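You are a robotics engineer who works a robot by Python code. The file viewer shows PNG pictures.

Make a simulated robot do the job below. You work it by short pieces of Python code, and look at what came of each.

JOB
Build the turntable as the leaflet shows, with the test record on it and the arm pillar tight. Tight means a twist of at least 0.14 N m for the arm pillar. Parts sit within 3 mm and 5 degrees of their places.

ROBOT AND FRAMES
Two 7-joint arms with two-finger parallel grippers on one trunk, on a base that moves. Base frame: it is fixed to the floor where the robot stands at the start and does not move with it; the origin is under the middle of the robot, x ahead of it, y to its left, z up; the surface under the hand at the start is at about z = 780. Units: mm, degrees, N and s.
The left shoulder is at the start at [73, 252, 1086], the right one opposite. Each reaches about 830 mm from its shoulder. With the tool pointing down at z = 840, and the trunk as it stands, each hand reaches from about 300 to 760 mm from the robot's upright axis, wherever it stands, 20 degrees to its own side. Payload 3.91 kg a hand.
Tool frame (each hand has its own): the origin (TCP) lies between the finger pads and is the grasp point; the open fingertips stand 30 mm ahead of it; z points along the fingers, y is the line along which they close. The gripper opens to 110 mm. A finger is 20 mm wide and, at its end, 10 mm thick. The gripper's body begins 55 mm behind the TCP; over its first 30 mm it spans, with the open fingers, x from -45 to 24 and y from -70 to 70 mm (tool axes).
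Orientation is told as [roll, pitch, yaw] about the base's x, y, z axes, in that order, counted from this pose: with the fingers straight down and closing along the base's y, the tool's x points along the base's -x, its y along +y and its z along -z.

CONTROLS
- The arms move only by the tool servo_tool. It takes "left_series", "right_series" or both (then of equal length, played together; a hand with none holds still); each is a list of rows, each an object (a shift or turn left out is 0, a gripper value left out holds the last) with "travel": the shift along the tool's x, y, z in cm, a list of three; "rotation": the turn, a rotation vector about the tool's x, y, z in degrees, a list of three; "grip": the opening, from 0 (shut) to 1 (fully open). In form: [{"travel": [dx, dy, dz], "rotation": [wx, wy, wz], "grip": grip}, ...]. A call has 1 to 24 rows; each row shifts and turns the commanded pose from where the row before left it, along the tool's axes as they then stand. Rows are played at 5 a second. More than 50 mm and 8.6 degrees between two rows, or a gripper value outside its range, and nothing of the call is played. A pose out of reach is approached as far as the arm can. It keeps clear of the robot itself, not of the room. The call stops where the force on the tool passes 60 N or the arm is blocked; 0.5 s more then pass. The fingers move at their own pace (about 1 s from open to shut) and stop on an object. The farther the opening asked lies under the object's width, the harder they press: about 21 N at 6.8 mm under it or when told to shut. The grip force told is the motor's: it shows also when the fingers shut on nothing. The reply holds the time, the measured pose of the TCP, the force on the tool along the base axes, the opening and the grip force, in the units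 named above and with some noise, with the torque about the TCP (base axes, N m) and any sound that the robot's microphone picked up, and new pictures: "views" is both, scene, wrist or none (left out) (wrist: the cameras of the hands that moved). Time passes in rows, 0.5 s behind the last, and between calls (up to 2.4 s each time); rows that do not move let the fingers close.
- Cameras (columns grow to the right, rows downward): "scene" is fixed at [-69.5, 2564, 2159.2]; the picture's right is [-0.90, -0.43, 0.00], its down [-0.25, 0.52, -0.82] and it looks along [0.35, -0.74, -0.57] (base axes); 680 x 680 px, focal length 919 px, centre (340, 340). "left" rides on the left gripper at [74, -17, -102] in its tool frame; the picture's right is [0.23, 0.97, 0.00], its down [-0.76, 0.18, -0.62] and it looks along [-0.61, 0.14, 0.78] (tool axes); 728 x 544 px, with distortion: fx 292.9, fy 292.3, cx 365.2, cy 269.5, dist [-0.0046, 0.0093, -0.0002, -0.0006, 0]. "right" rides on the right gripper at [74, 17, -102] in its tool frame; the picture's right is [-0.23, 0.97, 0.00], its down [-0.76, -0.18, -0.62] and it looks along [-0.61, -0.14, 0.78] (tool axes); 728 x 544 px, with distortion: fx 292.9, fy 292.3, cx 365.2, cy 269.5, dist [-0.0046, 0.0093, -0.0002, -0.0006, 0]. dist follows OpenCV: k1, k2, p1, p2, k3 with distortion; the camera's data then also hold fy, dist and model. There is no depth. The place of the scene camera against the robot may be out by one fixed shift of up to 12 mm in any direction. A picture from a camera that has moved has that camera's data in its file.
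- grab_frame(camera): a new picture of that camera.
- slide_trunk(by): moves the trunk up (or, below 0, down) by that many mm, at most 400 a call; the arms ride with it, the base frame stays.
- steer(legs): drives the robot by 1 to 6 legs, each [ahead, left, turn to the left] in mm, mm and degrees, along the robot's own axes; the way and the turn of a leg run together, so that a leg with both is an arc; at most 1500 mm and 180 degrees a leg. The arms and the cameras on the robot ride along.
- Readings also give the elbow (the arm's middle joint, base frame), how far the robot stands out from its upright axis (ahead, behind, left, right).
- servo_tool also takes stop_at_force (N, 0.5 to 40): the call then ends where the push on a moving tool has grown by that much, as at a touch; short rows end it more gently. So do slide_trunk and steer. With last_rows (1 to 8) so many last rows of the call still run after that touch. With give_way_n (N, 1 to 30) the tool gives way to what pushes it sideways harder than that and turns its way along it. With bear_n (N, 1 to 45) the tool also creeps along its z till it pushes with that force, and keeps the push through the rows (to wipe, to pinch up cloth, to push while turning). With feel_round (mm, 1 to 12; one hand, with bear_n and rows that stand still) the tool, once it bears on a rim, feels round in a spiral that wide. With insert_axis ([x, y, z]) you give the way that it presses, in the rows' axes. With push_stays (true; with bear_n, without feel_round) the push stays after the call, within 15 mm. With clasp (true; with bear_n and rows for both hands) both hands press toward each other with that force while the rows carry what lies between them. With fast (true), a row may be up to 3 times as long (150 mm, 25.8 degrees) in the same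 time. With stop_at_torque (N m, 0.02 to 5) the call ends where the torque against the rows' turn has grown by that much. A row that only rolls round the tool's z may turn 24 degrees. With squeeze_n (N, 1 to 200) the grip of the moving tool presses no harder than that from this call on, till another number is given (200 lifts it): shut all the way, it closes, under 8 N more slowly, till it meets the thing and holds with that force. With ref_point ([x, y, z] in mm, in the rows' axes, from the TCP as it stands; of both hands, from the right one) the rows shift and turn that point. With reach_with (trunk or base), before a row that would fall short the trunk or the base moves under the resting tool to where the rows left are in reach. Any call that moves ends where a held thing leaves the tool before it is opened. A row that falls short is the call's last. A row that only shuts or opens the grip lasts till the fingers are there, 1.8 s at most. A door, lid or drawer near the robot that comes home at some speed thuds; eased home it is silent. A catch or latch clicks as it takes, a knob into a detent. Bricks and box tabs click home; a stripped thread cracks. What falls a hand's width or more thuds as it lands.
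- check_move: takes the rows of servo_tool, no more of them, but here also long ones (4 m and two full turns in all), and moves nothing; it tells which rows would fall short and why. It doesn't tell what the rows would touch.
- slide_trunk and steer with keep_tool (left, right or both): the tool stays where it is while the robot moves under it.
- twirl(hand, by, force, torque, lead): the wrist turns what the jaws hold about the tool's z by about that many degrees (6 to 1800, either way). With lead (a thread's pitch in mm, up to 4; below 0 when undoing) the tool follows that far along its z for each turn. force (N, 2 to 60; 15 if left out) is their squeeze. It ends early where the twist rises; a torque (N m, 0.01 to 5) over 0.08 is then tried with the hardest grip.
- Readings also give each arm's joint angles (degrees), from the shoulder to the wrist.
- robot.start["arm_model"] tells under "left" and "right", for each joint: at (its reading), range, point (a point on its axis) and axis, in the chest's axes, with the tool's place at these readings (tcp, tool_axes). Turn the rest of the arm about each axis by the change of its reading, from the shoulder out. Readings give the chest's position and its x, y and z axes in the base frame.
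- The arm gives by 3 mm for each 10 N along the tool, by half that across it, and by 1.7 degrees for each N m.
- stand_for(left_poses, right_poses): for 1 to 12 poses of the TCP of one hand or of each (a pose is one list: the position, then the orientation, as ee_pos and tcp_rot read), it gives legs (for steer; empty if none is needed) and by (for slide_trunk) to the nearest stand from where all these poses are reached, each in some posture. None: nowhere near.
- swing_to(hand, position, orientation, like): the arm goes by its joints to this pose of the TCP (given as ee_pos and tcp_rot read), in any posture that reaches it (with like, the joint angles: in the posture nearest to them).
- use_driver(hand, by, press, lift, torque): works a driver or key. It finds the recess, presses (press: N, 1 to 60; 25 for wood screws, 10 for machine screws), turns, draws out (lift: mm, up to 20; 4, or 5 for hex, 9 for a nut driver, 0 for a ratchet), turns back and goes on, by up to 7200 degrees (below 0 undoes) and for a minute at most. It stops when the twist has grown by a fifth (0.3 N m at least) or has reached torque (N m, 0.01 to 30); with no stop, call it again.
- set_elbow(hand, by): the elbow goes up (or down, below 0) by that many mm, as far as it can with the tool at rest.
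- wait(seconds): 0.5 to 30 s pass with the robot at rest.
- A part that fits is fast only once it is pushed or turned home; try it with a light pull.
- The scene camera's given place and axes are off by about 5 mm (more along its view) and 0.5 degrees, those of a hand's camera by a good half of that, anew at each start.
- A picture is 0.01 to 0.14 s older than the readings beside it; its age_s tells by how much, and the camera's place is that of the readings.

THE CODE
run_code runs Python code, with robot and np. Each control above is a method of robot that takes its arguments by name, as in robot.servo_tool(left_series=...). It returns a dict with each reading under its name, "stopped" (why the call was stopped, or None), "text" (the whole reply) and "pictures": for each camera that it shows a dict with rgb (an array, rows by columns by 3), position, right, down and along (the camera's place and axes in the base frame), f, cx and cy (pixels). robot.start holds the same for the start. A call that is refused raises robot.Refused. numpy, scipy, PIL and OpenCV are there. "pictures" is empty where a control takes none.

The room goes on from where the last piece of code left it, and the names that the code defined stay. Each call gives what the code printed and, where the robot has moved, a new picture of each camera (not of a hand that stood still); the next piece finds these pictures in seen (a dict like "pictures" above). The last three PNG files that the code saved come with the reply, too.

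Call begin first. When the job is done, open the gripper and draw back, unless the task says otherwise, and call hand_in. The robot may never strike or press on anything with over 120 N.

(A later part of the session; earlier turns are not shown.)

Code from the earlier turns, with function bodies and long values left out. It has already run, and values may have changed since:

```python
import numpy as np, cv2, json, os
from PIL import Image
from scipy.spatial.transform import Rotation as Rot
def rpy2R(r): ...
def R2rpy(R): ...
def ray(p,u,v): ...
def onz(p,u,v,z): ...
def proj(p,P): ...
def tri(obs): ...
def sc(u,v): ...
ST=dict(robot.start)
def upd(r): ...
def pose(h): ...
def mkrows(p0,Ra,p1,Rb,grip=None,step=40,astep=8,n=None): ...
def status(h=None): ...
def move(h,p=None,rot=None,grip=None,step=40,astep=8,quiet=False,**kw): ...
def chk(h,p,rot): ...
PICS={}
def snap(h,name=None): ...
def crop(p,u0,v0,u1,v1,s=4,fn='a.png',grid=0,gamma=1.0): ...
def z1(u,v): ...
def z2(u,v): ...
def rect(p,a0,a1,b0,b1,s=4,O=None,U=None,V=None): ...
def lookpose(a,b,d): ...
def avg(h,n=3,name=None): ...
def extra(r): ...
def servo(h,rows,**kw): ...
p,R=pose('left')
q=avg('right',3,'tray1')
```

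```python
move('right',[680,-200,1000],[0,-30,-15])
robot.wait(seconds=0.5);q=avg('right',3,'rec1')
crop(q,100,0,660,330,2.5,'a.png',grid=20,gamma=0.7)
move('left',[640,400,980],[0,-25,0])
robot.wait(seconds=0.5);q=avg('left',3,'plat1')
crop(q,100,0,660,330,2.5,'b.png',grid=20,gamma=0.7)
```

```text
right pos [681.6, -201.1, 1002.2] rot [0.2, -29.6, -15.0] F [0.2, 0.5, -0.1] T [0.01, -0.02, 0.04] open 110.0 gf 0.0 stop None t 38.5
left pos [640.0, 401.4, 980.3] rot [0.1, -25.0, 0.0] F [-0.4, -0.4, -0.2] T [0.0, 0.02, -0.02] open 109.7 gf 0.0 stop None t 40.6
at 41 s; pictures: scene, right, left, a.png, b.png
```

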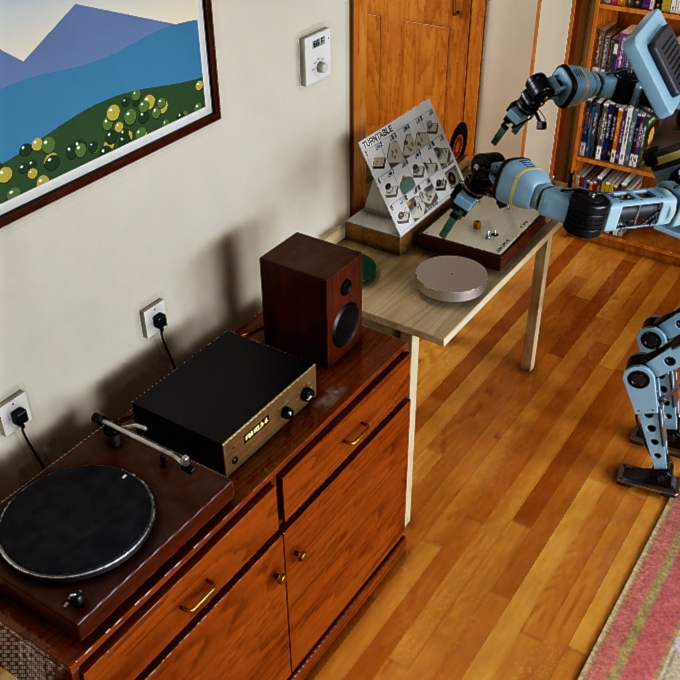

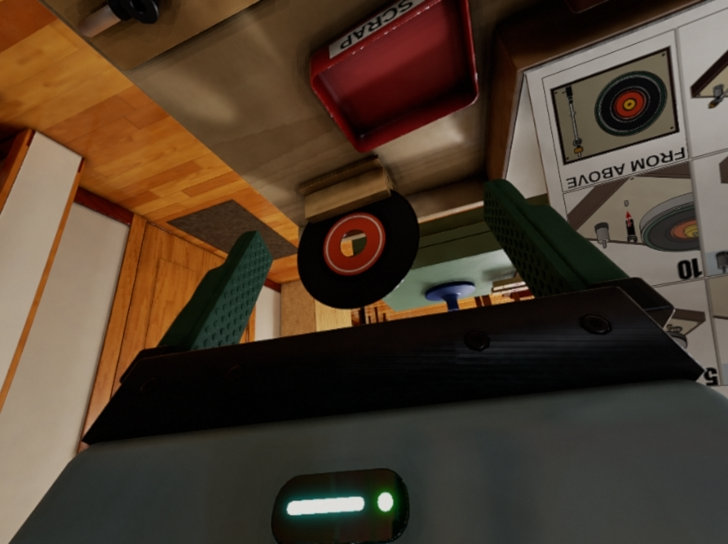

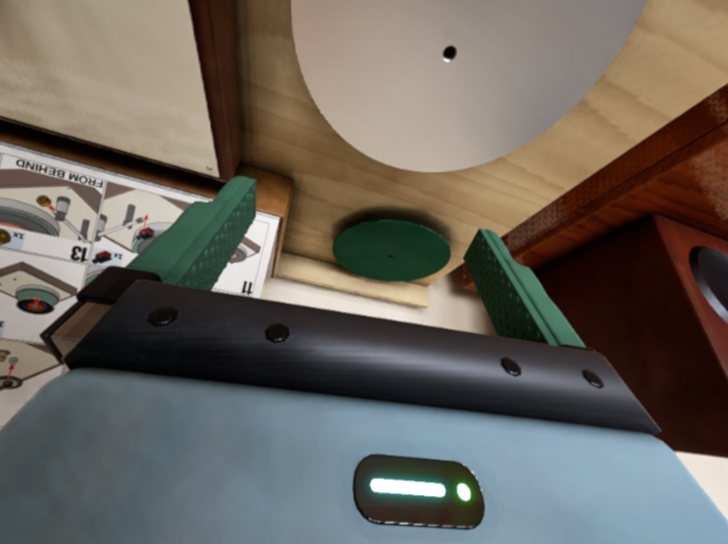

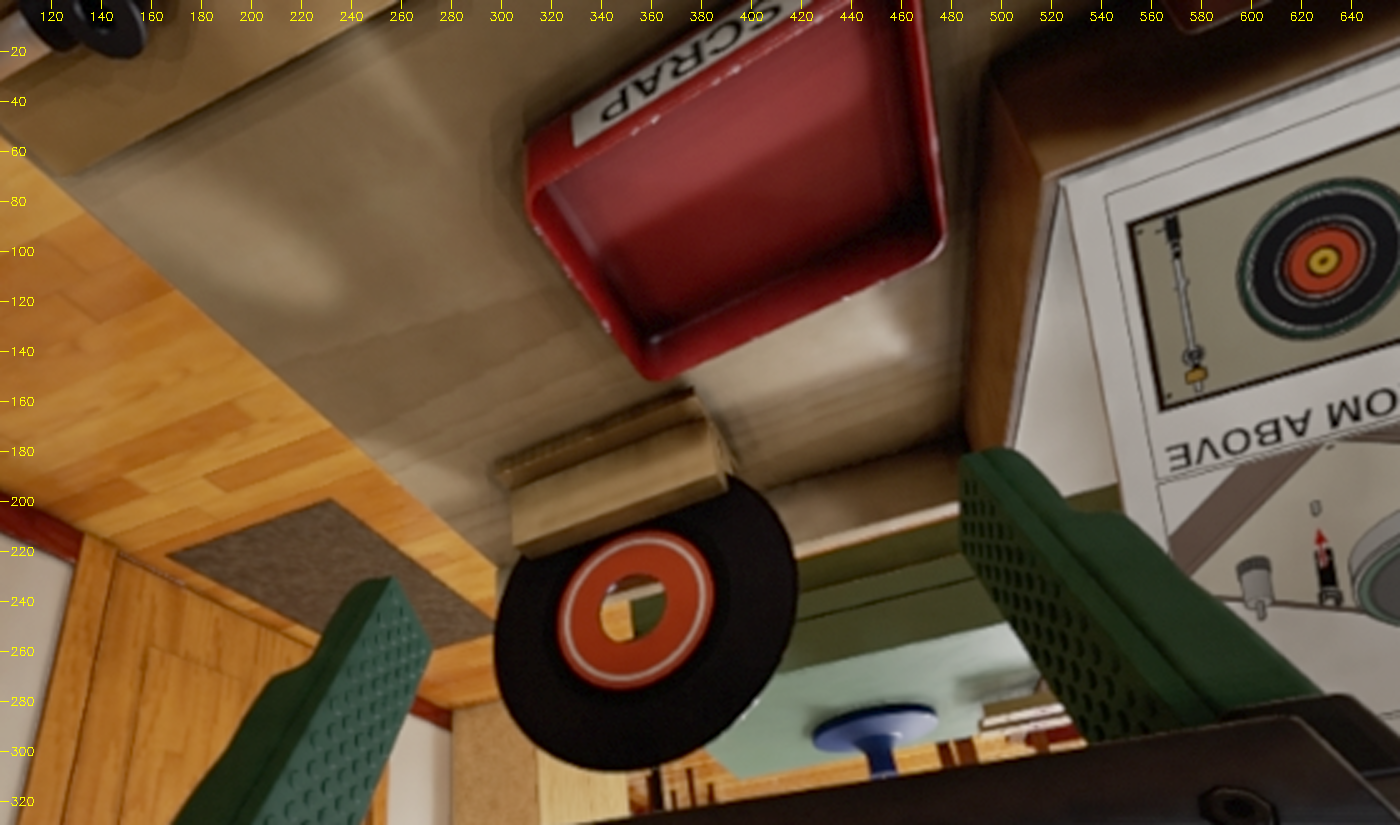

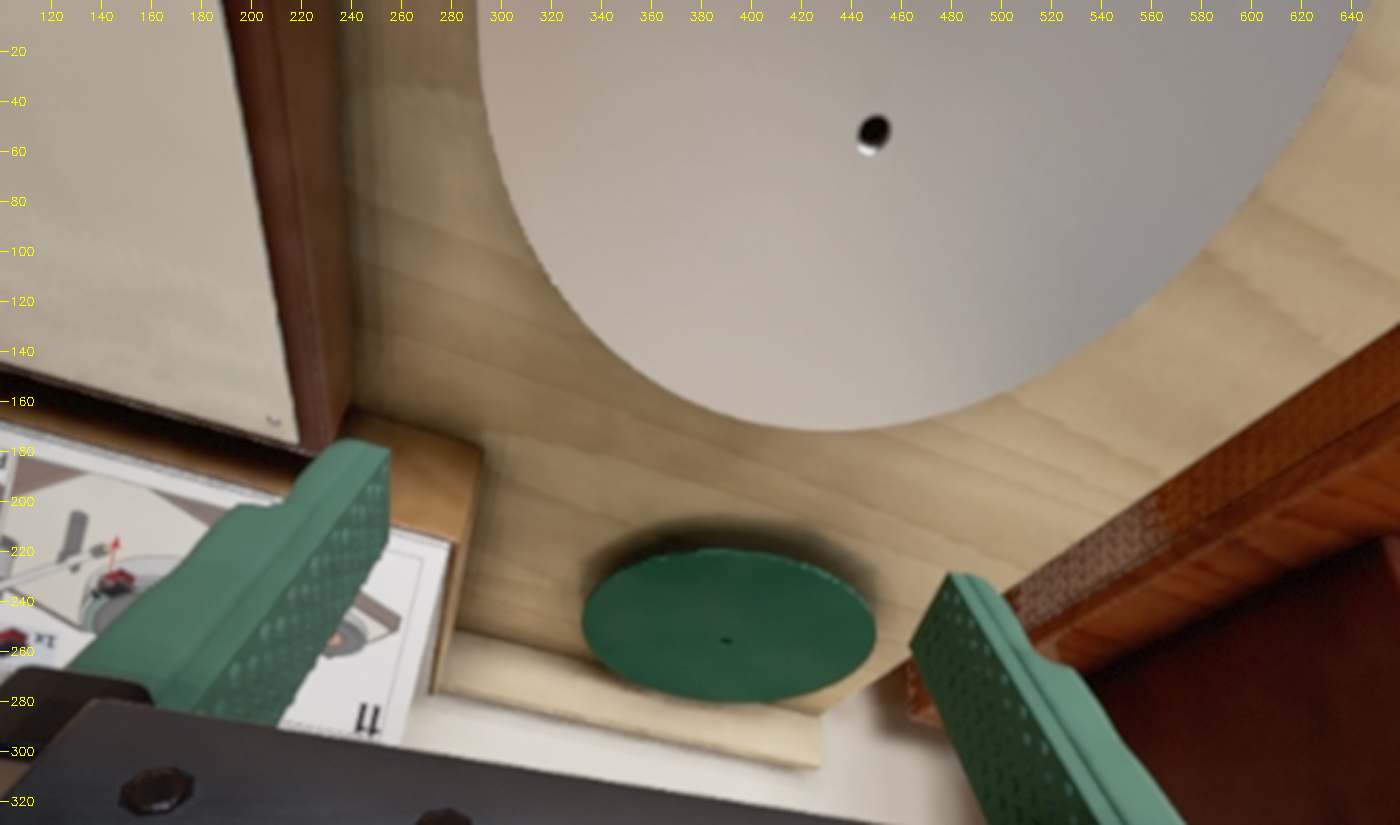

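```python
def ony(p,u,v,y):
    o,d=ray(p,u,v); return o+d*(y-o[1])/d[1]
Sx=seen['scene']
print('foot',onz(Sx,618,478,0),onz(Sx,630,440,0))
for y in(100,150,200):print('knee',ony(Sx,624,378,y),'belly',ony(Sx,656,228,y))
print('leg',onz(Sx,529,371,0),onz(Sx,409,524,0))
q=PICS['tray1'];print('tbl corner',onz(q,124,72,780),onz(q,330,0,780))
P=[[645,173,900,0,0,-8],[570,190,880,0,0,-8],[470,-300,830,0,0,-8],[600,-330,830,0,0,-8],[720,-20,900,0,0,-8],[500,-100,820,0,0,-8]]
r=robot.stand_for(right_poses=P);print(r['text'])
crop(Sx,480,0,680,520,2,'a.png')
```

```text
foot [ 67.88 102.04   0.  ] [  69.83 -112.19    0.  ]
knee [119.2  100.   405.86] belly [122.62 100.   935.53]
knee [115.37 150.   441.44] belly [118.72 150.   960.36]
knee [111.54 200.   477.02] belly [114.82 200.   985.2 ]
leg [ 507.59 -355.48    0.  ] [625.29 602.83   0.  ]
tbl corner [ 420.27 -359.37  780.  ] [ 441.94 -188.29  780.  ]
legs: [[150.0, 150.0, 0.0]]
by: 0.0
at 41 s; pictures: scene, a.png
```

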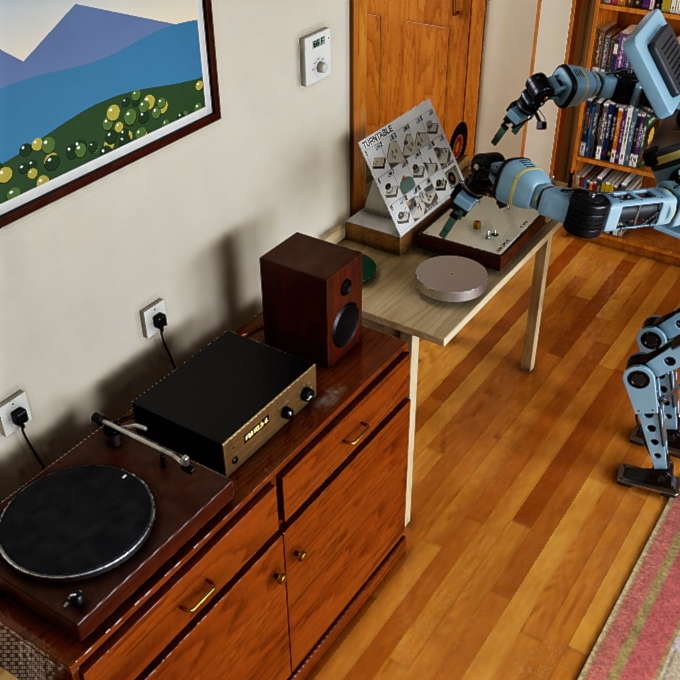

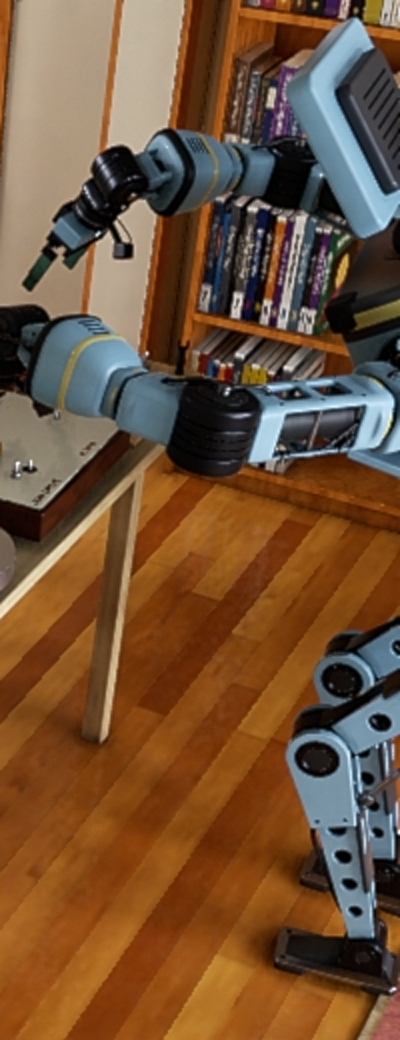

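```python
move('left',[400,340,1100],[0,0,0])
move('right',[430,-220,1060],[0,0,0])
r=upd(robot.steer(legs=[[170,130,-7]]));print(r['text'])
```

```text
left pos [402.3, 339.8, 1100.6] rot [0.3, 0.0, 0.0] F [0.0, -0.5, -0.8] T [0.02, -0.02, 0.05] open 109.7 gf 0.1 stop None t 42.9
right pos [429.4, -217.9, 1061.0] rot [-0.4, -0.5, 0.1] F [-0.2, 0.1, -0.4] T [0.02, 0.01, 0.02] open 110.0 gf 0.1 stop None t 44.7
clock: 46.8
left_ee_pos: [618.5, 410.7, 1099.6]
left_tcp_rot: [0.1, 0.3, -6.9]
left_ft_force: [-0.8, 0.0, -0.3]
left_ft_torque: [-0.01, 0.02, -0.02]
left_opening: 109.7
left_gripper_force: 0.1
left_joint angles: [150.1, 67.3, -88.8, 115.2, 113.8, -110.8, 52.4]
left_elbow: [449.9, 642.1, 1170.6]
right_ee_pos: [578.1, -146.2, 1059.5]
right_tcp_rot: [-0.3, -0.1, -6.8]
right_ft_force: [-0.4, 0.0, 0.3]
right_ft_torque: [-0.05, -0.03, 0.0]
right_opening: 110.0
right_gripper_force: 0.0
right_joint angles: [135.4, 49.1, -79.4, 115.9, -71.2, 105.3, -109.9]
right_elbow: [419.1, -392.9, 1161.9]
trunk travel left (down, up): [-357.0, 157.0]
robot x, y, heading: [176.6, 124.5, -7.2]
stands out: [477.0, 304.0, 616.0, 553.0]
chest position: [232.4, 115.9, 1102.4]
chest axes: [[0.8571, -0.1034, -0.5046], [0.1197, 0.9928, -0.0002], [0.501, -0.0603, 0.8634]]
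at 47 s; pictures: scene, right, left
```

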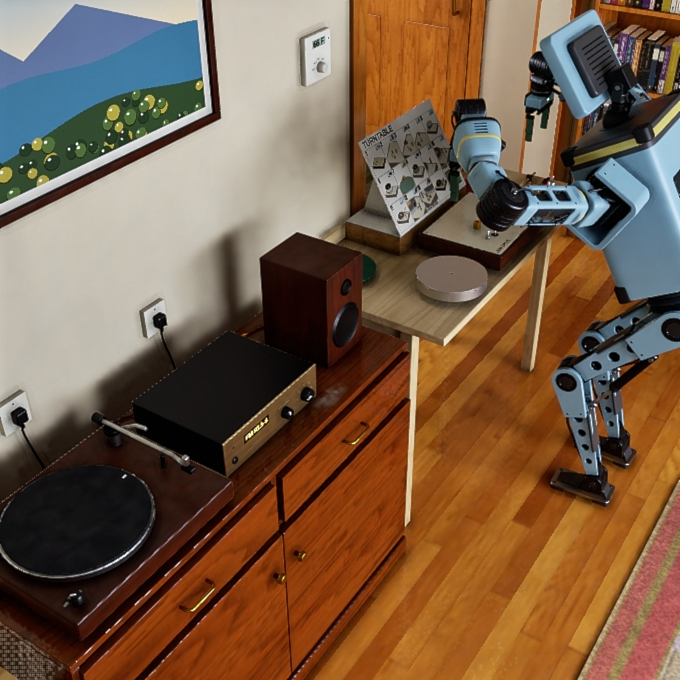

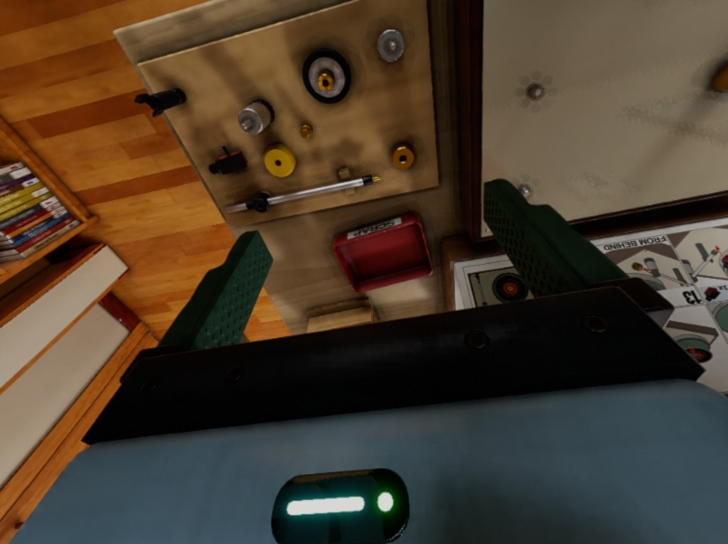

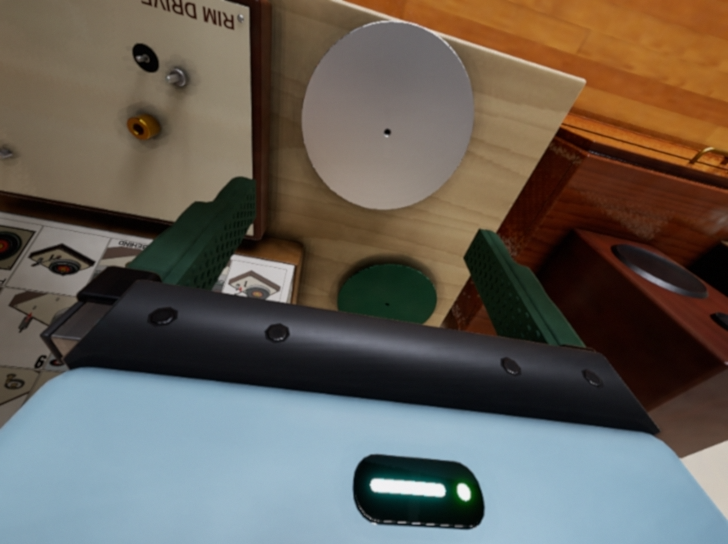

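```python
def inreach(h,p,rot):
    p0,Ra=pose(h);Rb=rot if np.shape(rot)==(3,3) else rpy2R(rot)
    r=robot.check_move(**{h+'_series':mkrows(p0,Ra,np.array(p,float),Rb,n=8)})
    ok=r['text'].startswith('every row is in reach')
    if not ok: print('NOT',p,r['text'])
    return ok
def view(h,name,n=3,w=0.6):
    upd(robot.wait(seconds=w))
    p=avg(h,n,name);p['hand']=h;p['tp'],p['tR']=pose(h);return p
move('left',[560,450,1100],[0,0,-7])
T=np.array([585,165,840.])
CR=[]
vs=[([0,0,-7],110,15),([0,0,40],100,15),([0,0,85],100,15),([25,0,30],100,10),([0,-30,0],110,10),([25,-15,-10],130,0),([0,0,-45],100,15),([-12,-15,20],90,20),([0,12,20],100,10),([0,0,10],190,10)]
for i,(rot,d,ox) in enumerate(vs):
    R=rpy2R(rot);p=T-R@np.array([ox,0,d])
    if not inreach('right',p,R): continue
    r=move('right',p,R)
    if r['stopped']:break
    CR.append(view('right','cr%d'%i))
def sheet(ps,fn='a.png',cols=3,s=0.65,gamma=0.8):
    ims=[cv2.resize((255*(p['rgb'][:380]/255.)**gamma).astype(np.uint8),None,fx=s,fy=s,interpolation=cv2.INTER_AREA) for p in ps]
    while len(ims)%cols: ims.append(ims[0]*0)
    Image.fromarray(np.vstack([np.hstack(ims[i:i+cols]) for i in range(0,len(ims),cols)])).save(fn)
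sheet(CR)
```

```text
left pos [558.3, 452.3, 1100.1] rot [0.2, -0.2, -7.0] F [0.0, 0.4, 0.2] T [-0.07, 0.01, 0.0] open 109.7 gf 0.0 stop None t 47.7
right pos [601.0, 164.5, 949.8] rot [-0.4, -0.2, -6.8] F [0.1, 0.9, 0.3] T [0.01, 0.0, 0.0] open 110.0 gf 0.1 stop None t 49.9
right pos [595.6, 174.6, 939.6] rot [0.2, 0.1, 40.1] F [0.1, 0.4, -0.9] T [-0.01, -0.01, -0.02] open 110.0 gf 0.0 stop None t 52.0
NOT [586.31 179.94 940.  ] right hand would fall short: row 8 (row 8: joint 7 at its end (1 is at the shoulder); short by 1.0 mm and 3.0 degrees; another posture of the arm reaches the last pose; with reach_with the robot looks for a place from which the rows are in reach)
right pos [614.7, 132.9, 930.3] rot [25.0, 0.2, 30.0] F [0.3, 0.3, 0.0] T [0.04, 0.01, 0.01] open 110.0 gf 0.0 stop None t 53.9
right pos [539.6, 164.6, 941.4] rot [0.4, -30.4, -0.2] F [0.2, 0.3, 0.7] T [0.0, -0.01, -0.03] open 110.0 gf 0.0 stop None t 56.3
right pos [544.8, 118.1, 954.0] rot [24.4, -15.1, -10.0] F [0.4, -0.4, -1.1] T [0.03, -0.01, 0.03] open 110.0 gf 0.0 stop None t 58.2
right pos [595.5, 153.3, 939.8] rot [0.1, 0.1, -45.1] F [0.5, -0.3, 0.7] T [0.01, 0.03, 0.03] open 110.0 gf 0.1 stop None t 60.6
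right pos [574.6, 183.0, 931.4] rot [-12.1, -15.1, 20.3] F [-0.3, 0.2, 1.2] T [-0.04, 0.01, -0.02] open 110.0 gf 0.0 stop None t 63.4
right pos [613.5, 173.3, 935.9] rot [0.3, 12.3, 19.7] F [0.4, -1.8, 0.3] T [0.02, 0.04, 0.01] open 110.0 gf 0.1 stop None t 65.2
right pos [594.5, 168.8, 1029.2] rot [-0.2, -0.2, 9.9] F [0.2, 0.0, -0.3] T [0.0, -0.01, 0.05] open 110.0 gf 0.0 stop None t 66.8
at 67 s; pictures: scene, right, left, a.png
```

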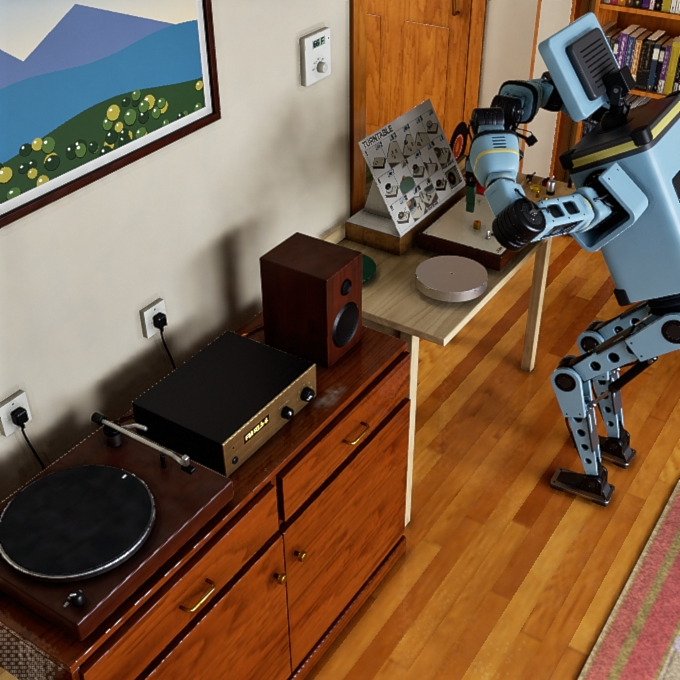

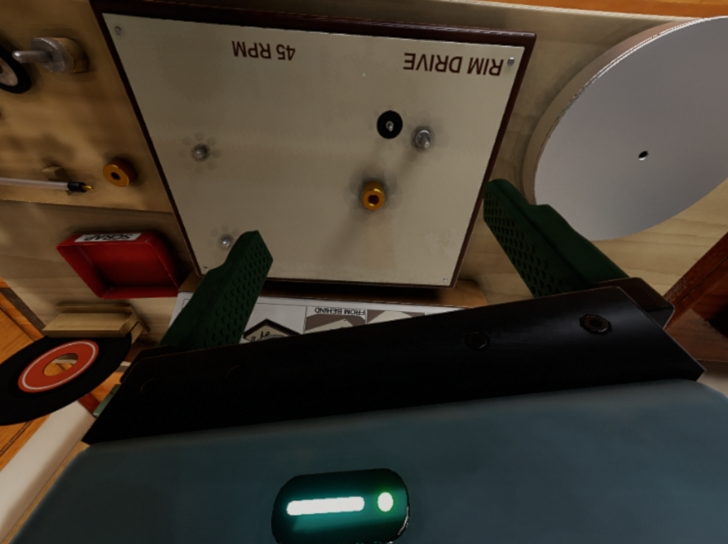

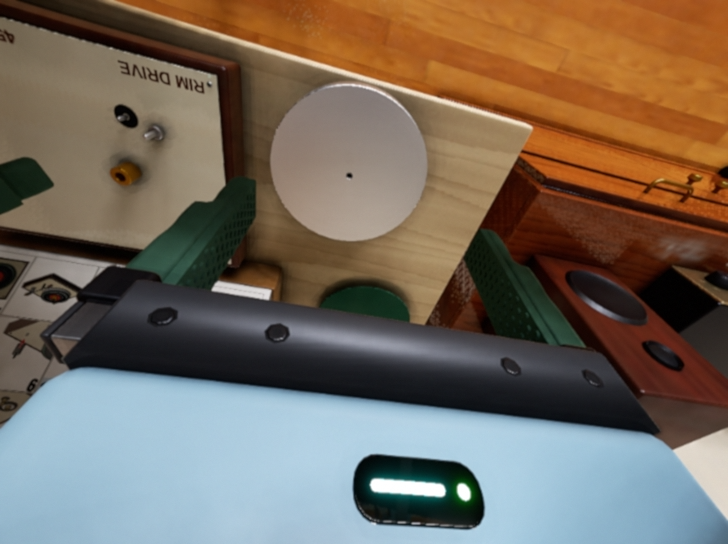

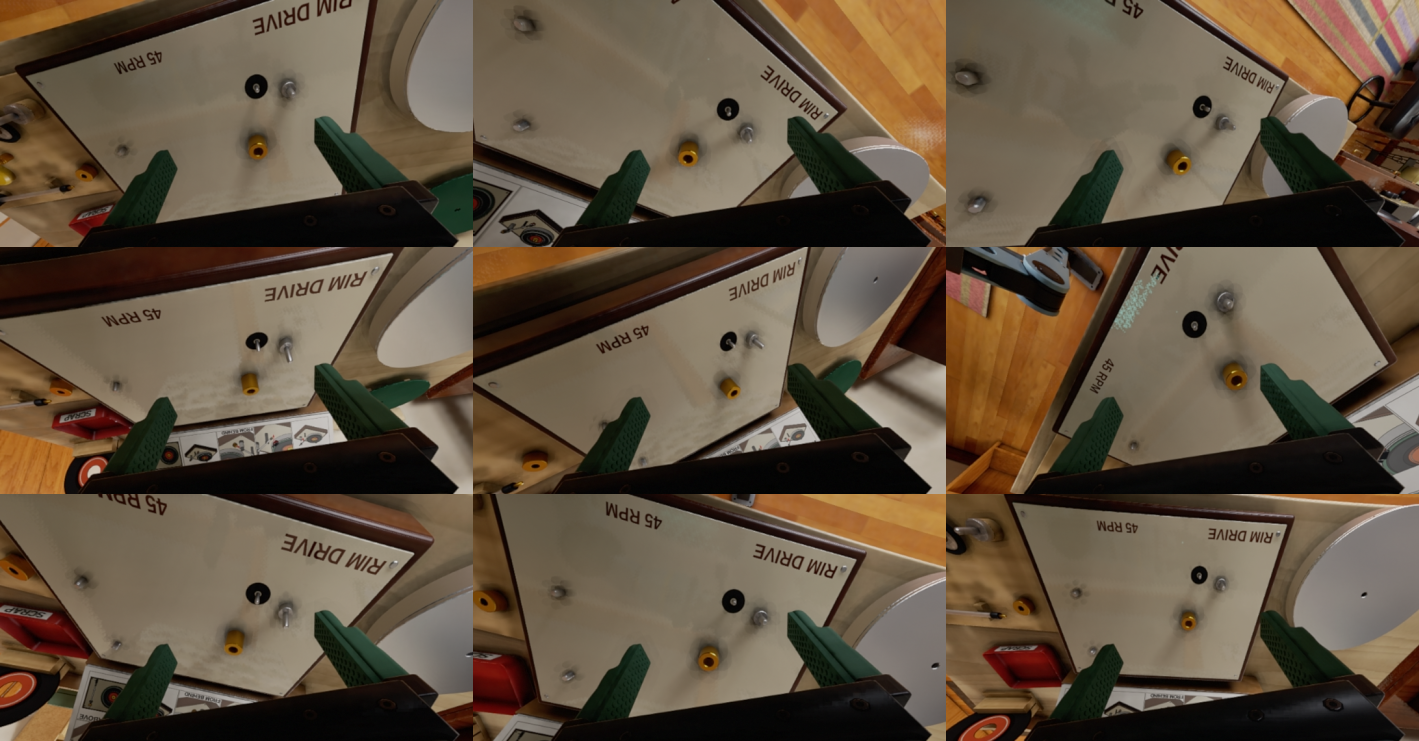

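```python
move('right',[540,-200,1040],[0,0,-7])
CL=[]
move('left',[600,200,1050],[0,0,-7])
vs=[([0,0,-7],120,0),([0,0,-50],100,15),([0,0,-80],100,15),([-25,0,-30],100,10),([0,-30,-10],110,10),([-25,-15,0],130,0),([0,0,35],100,5),([12,-15,-25],90,20),([0,12,-25],100,10),([0,0,-20],190,10)]
for i,(rot,d,ox) in enumerate(vs):
    R=rpy2R(rot);p=T-R@np.array([ox,0,d])
    if not inreach('left',p,R): continue
    r=move('left',p,R)
    if r['stopped']:break
    CL.append(view('left','cl%d'%i))
sheet(CL)
```

```text
right pos [541.3, -200.9, 1040.9] rot [0.2, 0.1, -7.1] F [0.4, -0.5, 0.6] T [-0.03, -0.03, -0.01] open 110.0 gf 0.2 stop None t 69.8
left pos [601.7, 198.0, 1054.5] rot [-0.1, -0.2, -7.3] F [-0.2, -0.4, 0.6] T [-0.02, -0.02, 0.01] open 109.7 gf 0.0 stop None t 72.1
left pos [580.9, 165.4, 959.7] rot [0.1, -0.1, -6.8] F [0.3, 0.0, -0.4] T [-0.01, -0.02, -0.03] open 109.7 gf 0.0 stop None t 73.2
left pos [597.0, 153.0, 938.3] rot [-0.3, 0.3, -49.9] F [0.0, -0.4, 0.1] T [0.01, -0.01, -0.01] open 109.7 gf 0.1 stop None t 75.5
left pos [589.6, 150.4, 939.7] rot [0.2, 0.3, -80.3] F [0.9, -0.6, -0.6] T [0.01, 0.02, -0.02] open 109.7 gf 0.1 stop None t 77.3
left pos [612.0, 197.5, 929.4] rot [-25.4, -0.1, -29.8] F [0.4, 0.6, 0.0] T [0.02, -0.02, 0.01] open 109.7 gf 0.0 stop None t 79.6
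NOT [539.36 173.05 940.26] left hand would fall short: row 7, 8 (row 7: joint 4 at its end (1 is at the shoulder); short by 5.0 mm and 3.0 degrees; the last pose is in reach with the trunk moved by 100.0 mm; with reach_with the robot looks for a place from which the rows are in reach)
NOT [554.51 219.94 953.81] left hand would fall short: row 8 (row 8: joint 4 at its end (1 is at the shoulder); short by 8.0 mm and 4.0 degrees; the last pose is in reach with the trunk moved by 100.0 mm; with reach_with the robot looks for a place from which the rows are in reach)
left pos [590.5, 167.2, 939.9] rot [0.0, -0.3, 35.2] F [-0.9, 0.1, 0.2] T [0.03, -0.03, -0.05] open 109.7 gf 0.1 stop None t 82.4
left pos [572.2, 149.7, 930.2] rot [12.2, -15.2, -25.2] F [0.2, 0.3, 0.6] T [-0.03, 0.0, 0.0] open 109.7 gf 0.0 stop None t 85.0
left pos [613.9, 153.9, 935.2] rot [-0.2, 12.1, -24.7] F [0.4, -0.6, 0.4] T [0.0, 0.0, -0.01] open 109.7 gf 0.0 stop None t 86.9
left pos [593.5, 161.4, 1031.7] rot [0.1, -0.4, -20.4] F [0.5, -0.2, 0.9] T [0.02, -0.03, -0.03] open 109.7 gf 0.0 stop None t 88.6
at 89 s; pictures: scene, right, left, a.png
```

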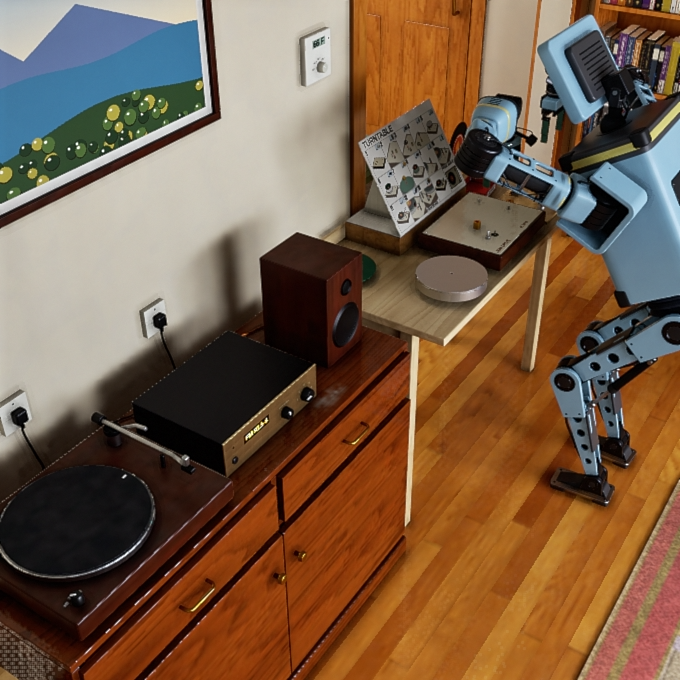

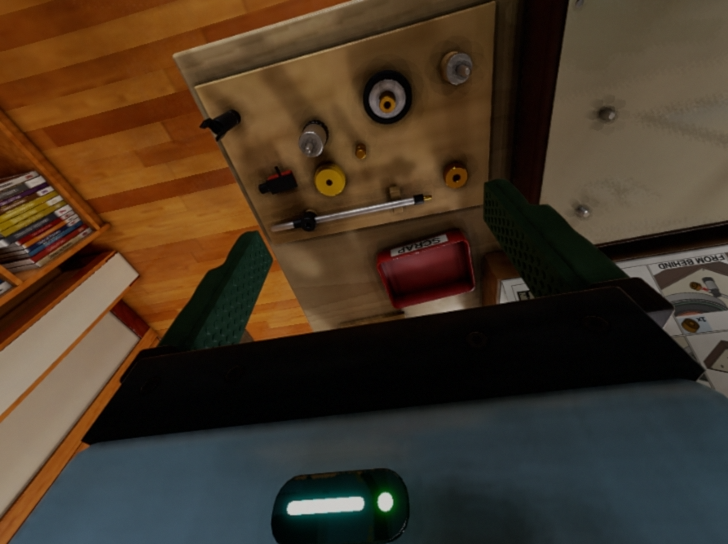

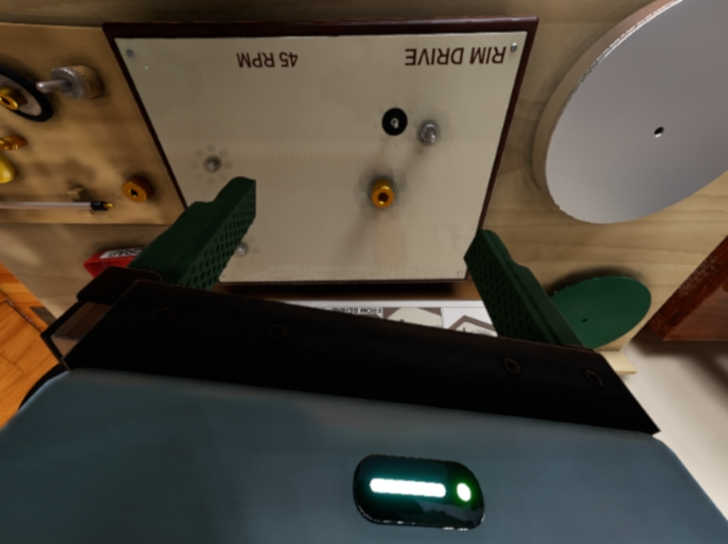

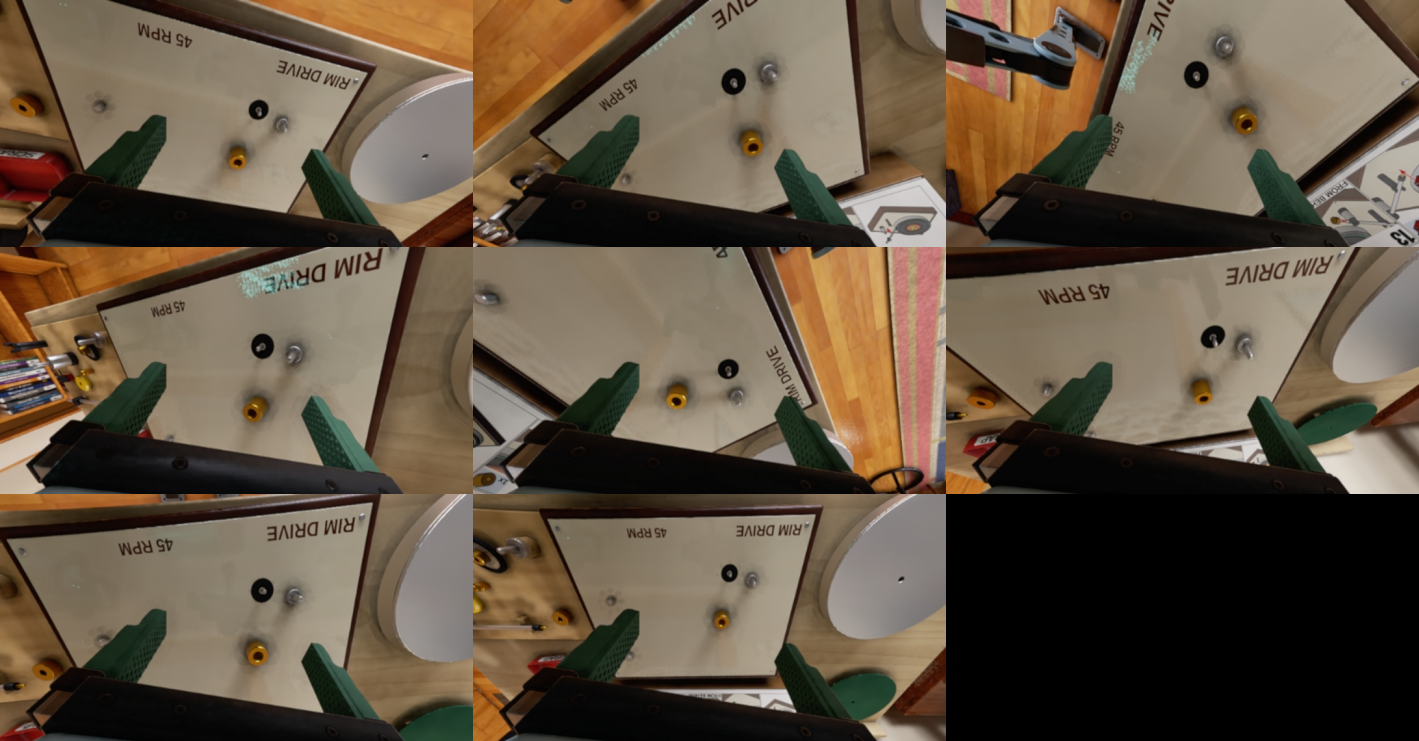

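```python
from scipy.optimize import least_squares
print(tri([(CR[0],256/.65,87/.65),(CR[3],257/.65,(341-247)/.65),(CR[5],(1194-946)/.65,(324-247)/.65),(CR[2],(1202-946)/.65,107/.65)]))
CAL={'left':np.zeros(6),'right':np.zeros(6)}
def cc(p,h=None,c=None):
    "calibrated copy of a picture"
    if p.get('cal'): p=p['raw']
    h=h or p['hand'];c=CAL[h] if c is None else c
    M=np.stack([p['right'],p['down'],p['along']],1)
    U,_,Vt=np.linalg.svd(M);M=U@Vt
    q=dict(p);q['position']=np.array(p['position'])+M@c[:3]
    M=M@Rot.from_rotvec(np.radians(c[3:])).as_matrix()
    q['right'],q['down'],q['along']=M[:,0],M[:,1],M[:,2];q['cal']=True;q['raw']=p;q['hand']=h
    return q
def top(p,x,y,z,w=30,s=5,hh=None):
    "picture as seen from above at height z; up = +x, left = +y"
    hh=hh or w
    g=(np.arange(int(2*w*s))+.5)/s-w;g2=(np.arange(int(2*hh*s))+.5)/s-hh
    B,A=np.meshgrid(g,g2)
    P=np.stack([x-A.ravel(),y-B.ravel(),np.full(A.size,z)],1)
    uv=proj(p,P).reshape(A.shape+(2,)).astype(np.float32)
    return cv2.remap(p['rgb'],uv[...,0],uv[...,1],cv2.INTER_CUBIC)
ims=[top(cc(p),600,110,840,190,1.25,150) for p in (CR[7],CR[8],CL[6],CL[7],CR[3],CL[5])]
Image.fromarray(np.vstack([np.hstack(ims[:3]),np.hstack(ims[3:])])).save('a.png')
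```

```text
(array([584.84, 189.83, 839.28]), [0.15, 1.31, 1.32, 0.67])
at 89 s; pictures: a.png
```

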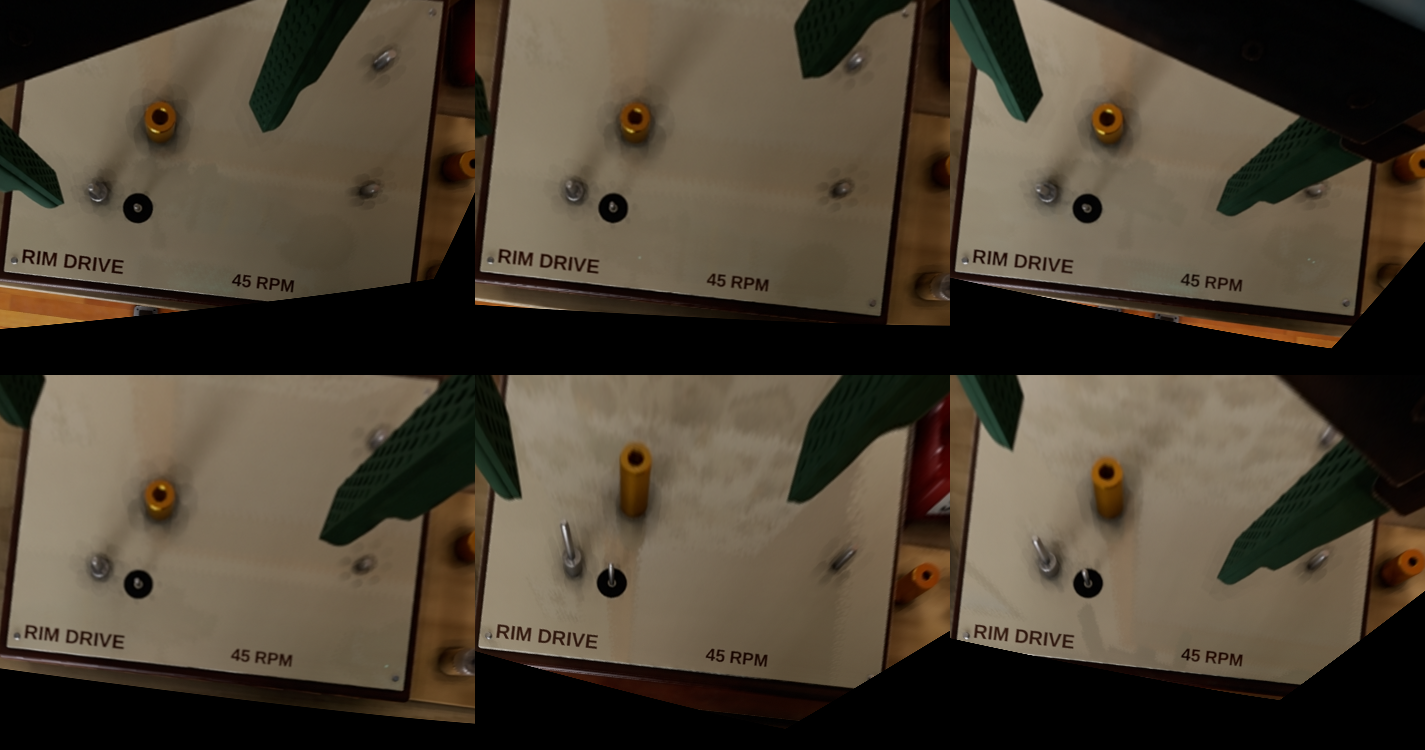

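```python
def gray(a): return cv2.cvtColor(a,cv2.COLOR_RGB2GRAY).astype(np.float32)
def xy(u,v): return (600+150-v/1.25,110+190-u/1.25)
feats=[(*xy(138,207),16,16),(*xy(42,258),18,10),(*xy(85,264),16,10),(*xy(108,266),14,10),(*xy(244,281),12,10),(*xy(276,284),16,10)]
ref=CR[7];ALL=CR+CL
def match(p,ref,f,z,sr=6,s=5):
    x,y,w,hh=f
    Tm=gray(top(cc(ref),x,y,z,w,s,hh));I=gray(top(cc(p),x,y,z,w+sr,s,hh+sr))
    m=cv2.matchTemplate(I,Tm,cv2.TM_CCOEFF_NORMED);_,mx,_,(i,j)=cv2.minMaxLoc(m)
    if i in(0,m.shape[1]-1) or j in(0,m.shape[0]-1): return None,0
    di=.5*(m[j,i-1]-m[j,i+1])/(m[j,i-1]-2*m[j,i]+m[j,i+1]);dj=.5*(m[j-1,i]-m[j+1,i])/(m[j-1,i]-2*m[j,i]+m[j+1,i])
    X=[x-((j+dj)/s-sr),y-((i+di)/s-sr),z]
    corners=proj(cc(p),[[X[0]+a*hh,X[1]+b*w,z] for a in(-1,1) for b in(-1,1)])
    if corners.min()<1 or corners[:,0].max()>726: return None,0
    return proj(cc(p),X),mx
zp=840
for it in range(3):
    obs=[]
    for k,p in enumerate(ALL):
        for j,f in enumerate(feats):
            uv,mx=match(p,ref,f,zp)
            if uv is not None and mx>0.85: obs.append((k,j,uv))
    def res(x,full=False):
        c={'right':x[:6],'left':x[6:12]};X=x[12:].reshape(-1,3)
        Q=[cc(p,c=c[p['hand']]) for p in ALL]
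        e=np.array([proj(Q[k],X[j])-uv for k,j,uv in obs])
        return e if full else np.r_[e.ravel(),x[:3]/10,x[3:6]/1,x[6:9]/10,x[9:12]/1]
    x0=np.r_[CAL['right'],CAL['left'],np.array([[f[0],f[1],zp] for f in feats]).ravel()]
    so=least_squares(res,x0,loss='soft_l1',f_scale=0.4)
    print(len(obs),'rms before',res(x0,1).std(),'after',res(so.x,1).std())
    CAL['right']=so.x[:6];CAL['left']=so.x[6:12];X=so.x[12:].reshape(-1,3);zp=X[:,2].mean()
print(CAL,X)
e=res(so.x,1)
for k in range(len(ALL)):
    ee=np.array([e[i] for i,o in enumerate(obs) if o[0]==k]);print(k,len(ee),ee.mean(0),ee.std(0))
print(np.sqrt(np.diag(np.linalg.inv(so.jac.T@so.jac)))[:15]*e.std())
```

```text
76 rms before 1.5761309087238242 after 0.9743168804440578
74 rms before 1.1628486208675162 after 0.9761211525738359
74 rms before 1.1764121912539034 after 0.9748956347519763
{'left': array([-1.33,  0.96,  1.07, -0.02, -0.47,  0.78]), 'right': array([-0.53, -0.03,  1.51, -0.03, -0.52,  0.67])} [[584.64 189.33 839.77]
 [543.85 265.92 839.32]
 [539.07 231.64 839.33]
 [537.54 213.08 839.58]
 [525.74 104.91 840.06]
 [523.35  79.59 840.24]]
0 3 [-1.2  -0.27] [0.46 0.01]
1 4 [ 0.66 -0.31] [0.17 0.1 ]
2 4 [-0.05 -0.24] [0.18 0.09]
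3 6 [-1.74  1.13] [1.04 0.68]
4 6 [ 2.22 -1.31] [0.5  0.28]
5 3 [-0.28 -1.59] [0.15 0.32]
6 4 [1.21 0.04] [0.16 0.16]
7 6 [-0.53  0.65] [0.58 0.28]
8 6 [-0.01  0.24] [0.08 0.05]
9 6 [-0.69 -0.11] [0.08 0.09]
10 3 [0.03 1.78] [0.15 0.12]
11 1 [-0.09  1.75] [0. 0.]
12 3 [ 1.57 -0.86] [0.54 0.39]
13 3 [-0.65 -0.23] [0.2  0.06]
14 4 [ 0.32 -0.45] [0.16 0.31]
15 6 [-0.02  0.26] [0.13 0.14]
16 6 [0.51 0.15] [0.59 0.21]
[1.67 1.5  2.51 0.21 0.65 0.8  1.57 1.27 2.41 0.21 0.59 0.85 0.67 0.66
 1.08]
at 89 s; pictures: none, as the robot has not moved
```

```python
for i in range(10):
    r=upd(robot.wait(seconds=0.5));p=snap('left');p['hand']='left'
    o=[match(p,ref,f,zp) for f in (feats[0],feats[2],feats[5])]
    print(r['clock'],r['left_ee_pos'],r['left_tcp_rot'],r['chest position'],p['position'],p['along']*100,[a[0] for a in o][0],[onz(cc(p),*a[0],zp)[:2] for a in o])
```

```text
89.7 [594.0, 161.5, 1030.8] [0.0, -0.2, -20.4] [235.1, 115.4, 1089.7] [ 518.6  170.6 1131.2] [ 61.99  -7.85 -78.08] [395.88 121.26] [array([584.1 , 188.83]), array([538.91, 230.69]), array([523.25,  79.65])]
90.2 [594.0, 161.5, 1030.8] [0.0, -0.2, -20.4] [235.1, 115.4, 1089.7] [ 518.6  170.6 1131.2] [ 61.99  -7.85 -78.08] [395.87 121.29] [array([584.13, 188.82]), array([538.93, 230.68]), array([523.28,  79.64])]
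90.7 [594.0, 161.5, 1030.8] [0.0, -0.2, -20.4] [235.1, 115.4, 1089.7] [ 518.6  170.6 1131.2] [ 62.    -7.85 -78.07] [395.88 121.24] [array([584.12, 188.82]), array([538.94, 230.66]), array([523.28,  79.64])]
91.2 [594.0, 161.5, 1030.8] [0.0, -0.2, -20.4] [235.1, 115.4, 1089.7] [ 518.6  170.7 1131.3] [ 62.    -7.84 -78.07] [395.88 121.22] [array([584.12, 188.93]), array([538.93, 230.79]), array([523.25,  79.72])]
91.7 [594.0, 161.5, 1030.8] [0.0, -0.2, -20.4] [235.1, 115.4, 1089.7] [ 518.6  170.7 1131.3] [ 61.99  -7.84 -78.07] [395.86 121.24] [array([584.12, 188.92]), array([538.92, 230.79]), array([523.24,  79.71])]
92.2 [594.0, 161.5, 1030.8] [0.0, -0.2, -20.4] [235.1, 115.4, 1089.7] [ 518.6  170.7 1131.2] [ 61.99  -7.84 -78.08] [395.87 121.25] [array([584.09, 188.92]), array([538.92, 230.77]), array([523.25,  79.74])]
92.7 [594.0, 161.5, 1030.8] [0.0, -0.2, -20.4] [235.1, 115.4, 1089.7] [ 518.6  170.7 1131.2] [ 61.99  -7.85 -78.07] [395.88 121.24] [array([584.09, 188.91]), array([538.92, 230.76]), array([523.23,  79.73])]
93.2 [594.0, 161.5, 1030.8] [0.0, -0.2, -20.4] [235.1, 115.4, 1089.7] [ 518.6  170.6 1131.2] [ 62.    -7.85 -78.07] [395.88 121.22] [array([584.09, 188.82]), array([538.92, 230.66]), array([523.25,  79.63])]
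93.8 [594.0, 161.5, 1030.8] [0.0, -0.2, -20.4] [235.1, 115.4, 1089.7] [ 518.6  170.7 1131.2] [ 62.    -7.85 -78.07] [395.87 121.23] [array([584.1 , 188.91]), array([538.93, 230.76]), array([523.25,  79.73])]
94.3 [594.0, 161.5, 1030.8] [0.0, -0.2, -20.4] [235.1, 115.4, 1089.7] [ 518.6  170.7 1131.2] [ 61.99  -7.85 -78.07] [395.88 121.24] [array([584.09, 188.91]), array([538.93, 230.76]), array([523.25,  79.72])]
at 94 s; pictures: scene
```

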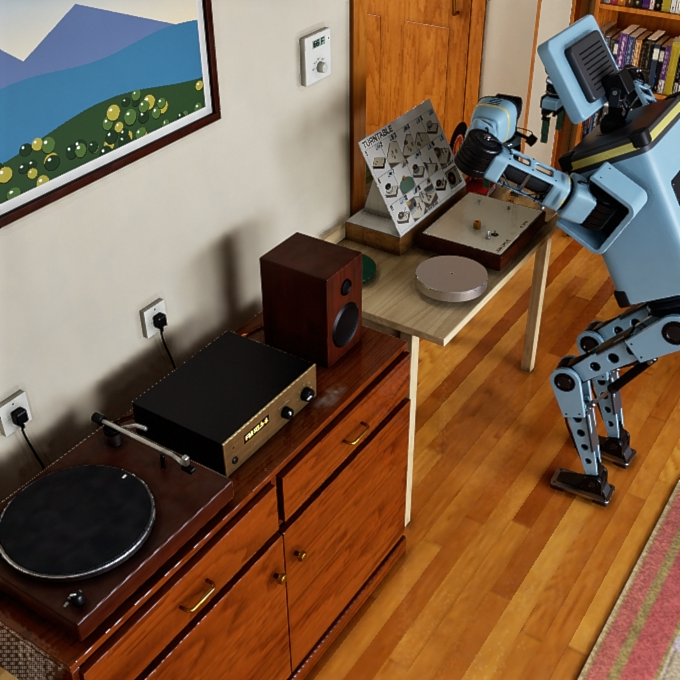

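```python
for p in ALL:
    M=np.stack([p['right'],p['down'],p['along']],1)
    print(p['hand'],p['tR'].T@(p['position']-p['tp']),Rot.from_matrix(p['tR'].T@M).as_rotvec(degrees=True))
for k,p in enumerate(ALL):
    d=np.array([onz(cc(p),*uv,X[j][2])-X[j] for kk,j,uv in obs if kk==k]);print(k,R2rpy(p['tR']),d.mean(0)[:2],d.std(0)[:2])
```

```text
right [  73.82   16.99 -100.92] [-27.44 -34.57  98.76]
right [  73.23   17.01 -100.57] [-27.31 -34.54  98.7 ]
right [  72.83   16.01 -102.81] [-27.37 -34.57  98.7 ]
right [  74.5    17.99 -102.8 ] [-27.36 -34.25  98.69]
right [  73.44   15.51 -102.81] [-27.31 -34.53  98.73]
right [  73.58   16.55 -102.46] [-27.5  -34.6   98.82]
right [ 74.47  15.42 -99.63] [-27.45 -34.62  98.86]
right [  74.18   17.6  -103.47] [-27.48 -34.62  98.73]
right [  73.75   16.02 -102.79] [-27.42 -34.53  98.7 ]
left [  72.94  -16.88 -101.83] [-32.46 -25.79  73.7 ]
left [  74.73  -16.76 -102.02] [-32.42 -25.79  73.86]
left [  74.53  -18.2  -100.14] [-32.58 -25.82  73.74]
left [  72.06  -17.82 -102.8 ] [-32.43 -25.8   73.62]
left [  73.86  -15.6  -102.06] [-32.42 -25.89  73.64]
left [  72.53  -16.96 -101.69] [-32.68 -25.67  73.7 ]
left [  73.56  -17.95 -102.72] [-32.39 -25.72  73.85]
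left [  73.62  -17.69 -100.66] [-32.5  -25.68  73.79]
0 [-0.2 -0.2 -6.8] [0.4  0.62] [0.08 0.23]
1 [ 0.2 -0.1 39.9] [ 0.34 -0.26] [0.08 0.06]
2 [25.   0.2 30. ] [0.13 0.12] [0.09 0.16]
3 [  0.5 -30.3  -0.2] [-0.33  1.22] [0.48 0.27]
4 [ 24.3 -15.1 -10. ] [ 0.02 -1.63] [0.28 0.17]
5 [  0.2   0.3 -45. ] [ 0.58 -0.92] [0.05 0.03]
6 [-12.1 -15.   20.2] [ 0.05 -0.6 ] [0.07 0.11]
7 [ 0.3 12.2 19.8] [-0.36  0.29] [0.08 0.29]
8 [-0.3  0.  10. ] [-0.16  0.02] [0.03 0.05]
9 [-0.  -0.1 -6.8] [0.01 0.46] [0.04 0.04]
10 [ -0.3   0.3 -49.9] [-0.74  0.8 ] [0.02 0.14]
11 [  0.1   0.3 -80.2] [-0.35  0.9 ] [0. 0.]
12 [-25.3  -0.2 -30. ] [ 0.18 -1.45] [0.22 0.07]
13 [ 0.1 -0.1 34.9] [-0.25  0.47] [0.12 0.07]
14 [ 11.9 -15.1 -25.1] [ 0.18 -0.18] [0.13 0.09]
15 [ -0.1  12.  -24.6] [-0.13  0.04] [0.08 0.1 ]
16 [  0.   -0.2 -20.4] [-0.17 -0.39] [0.16 0.48]
at 94 s; pictures: none, as the robot has not moved
```

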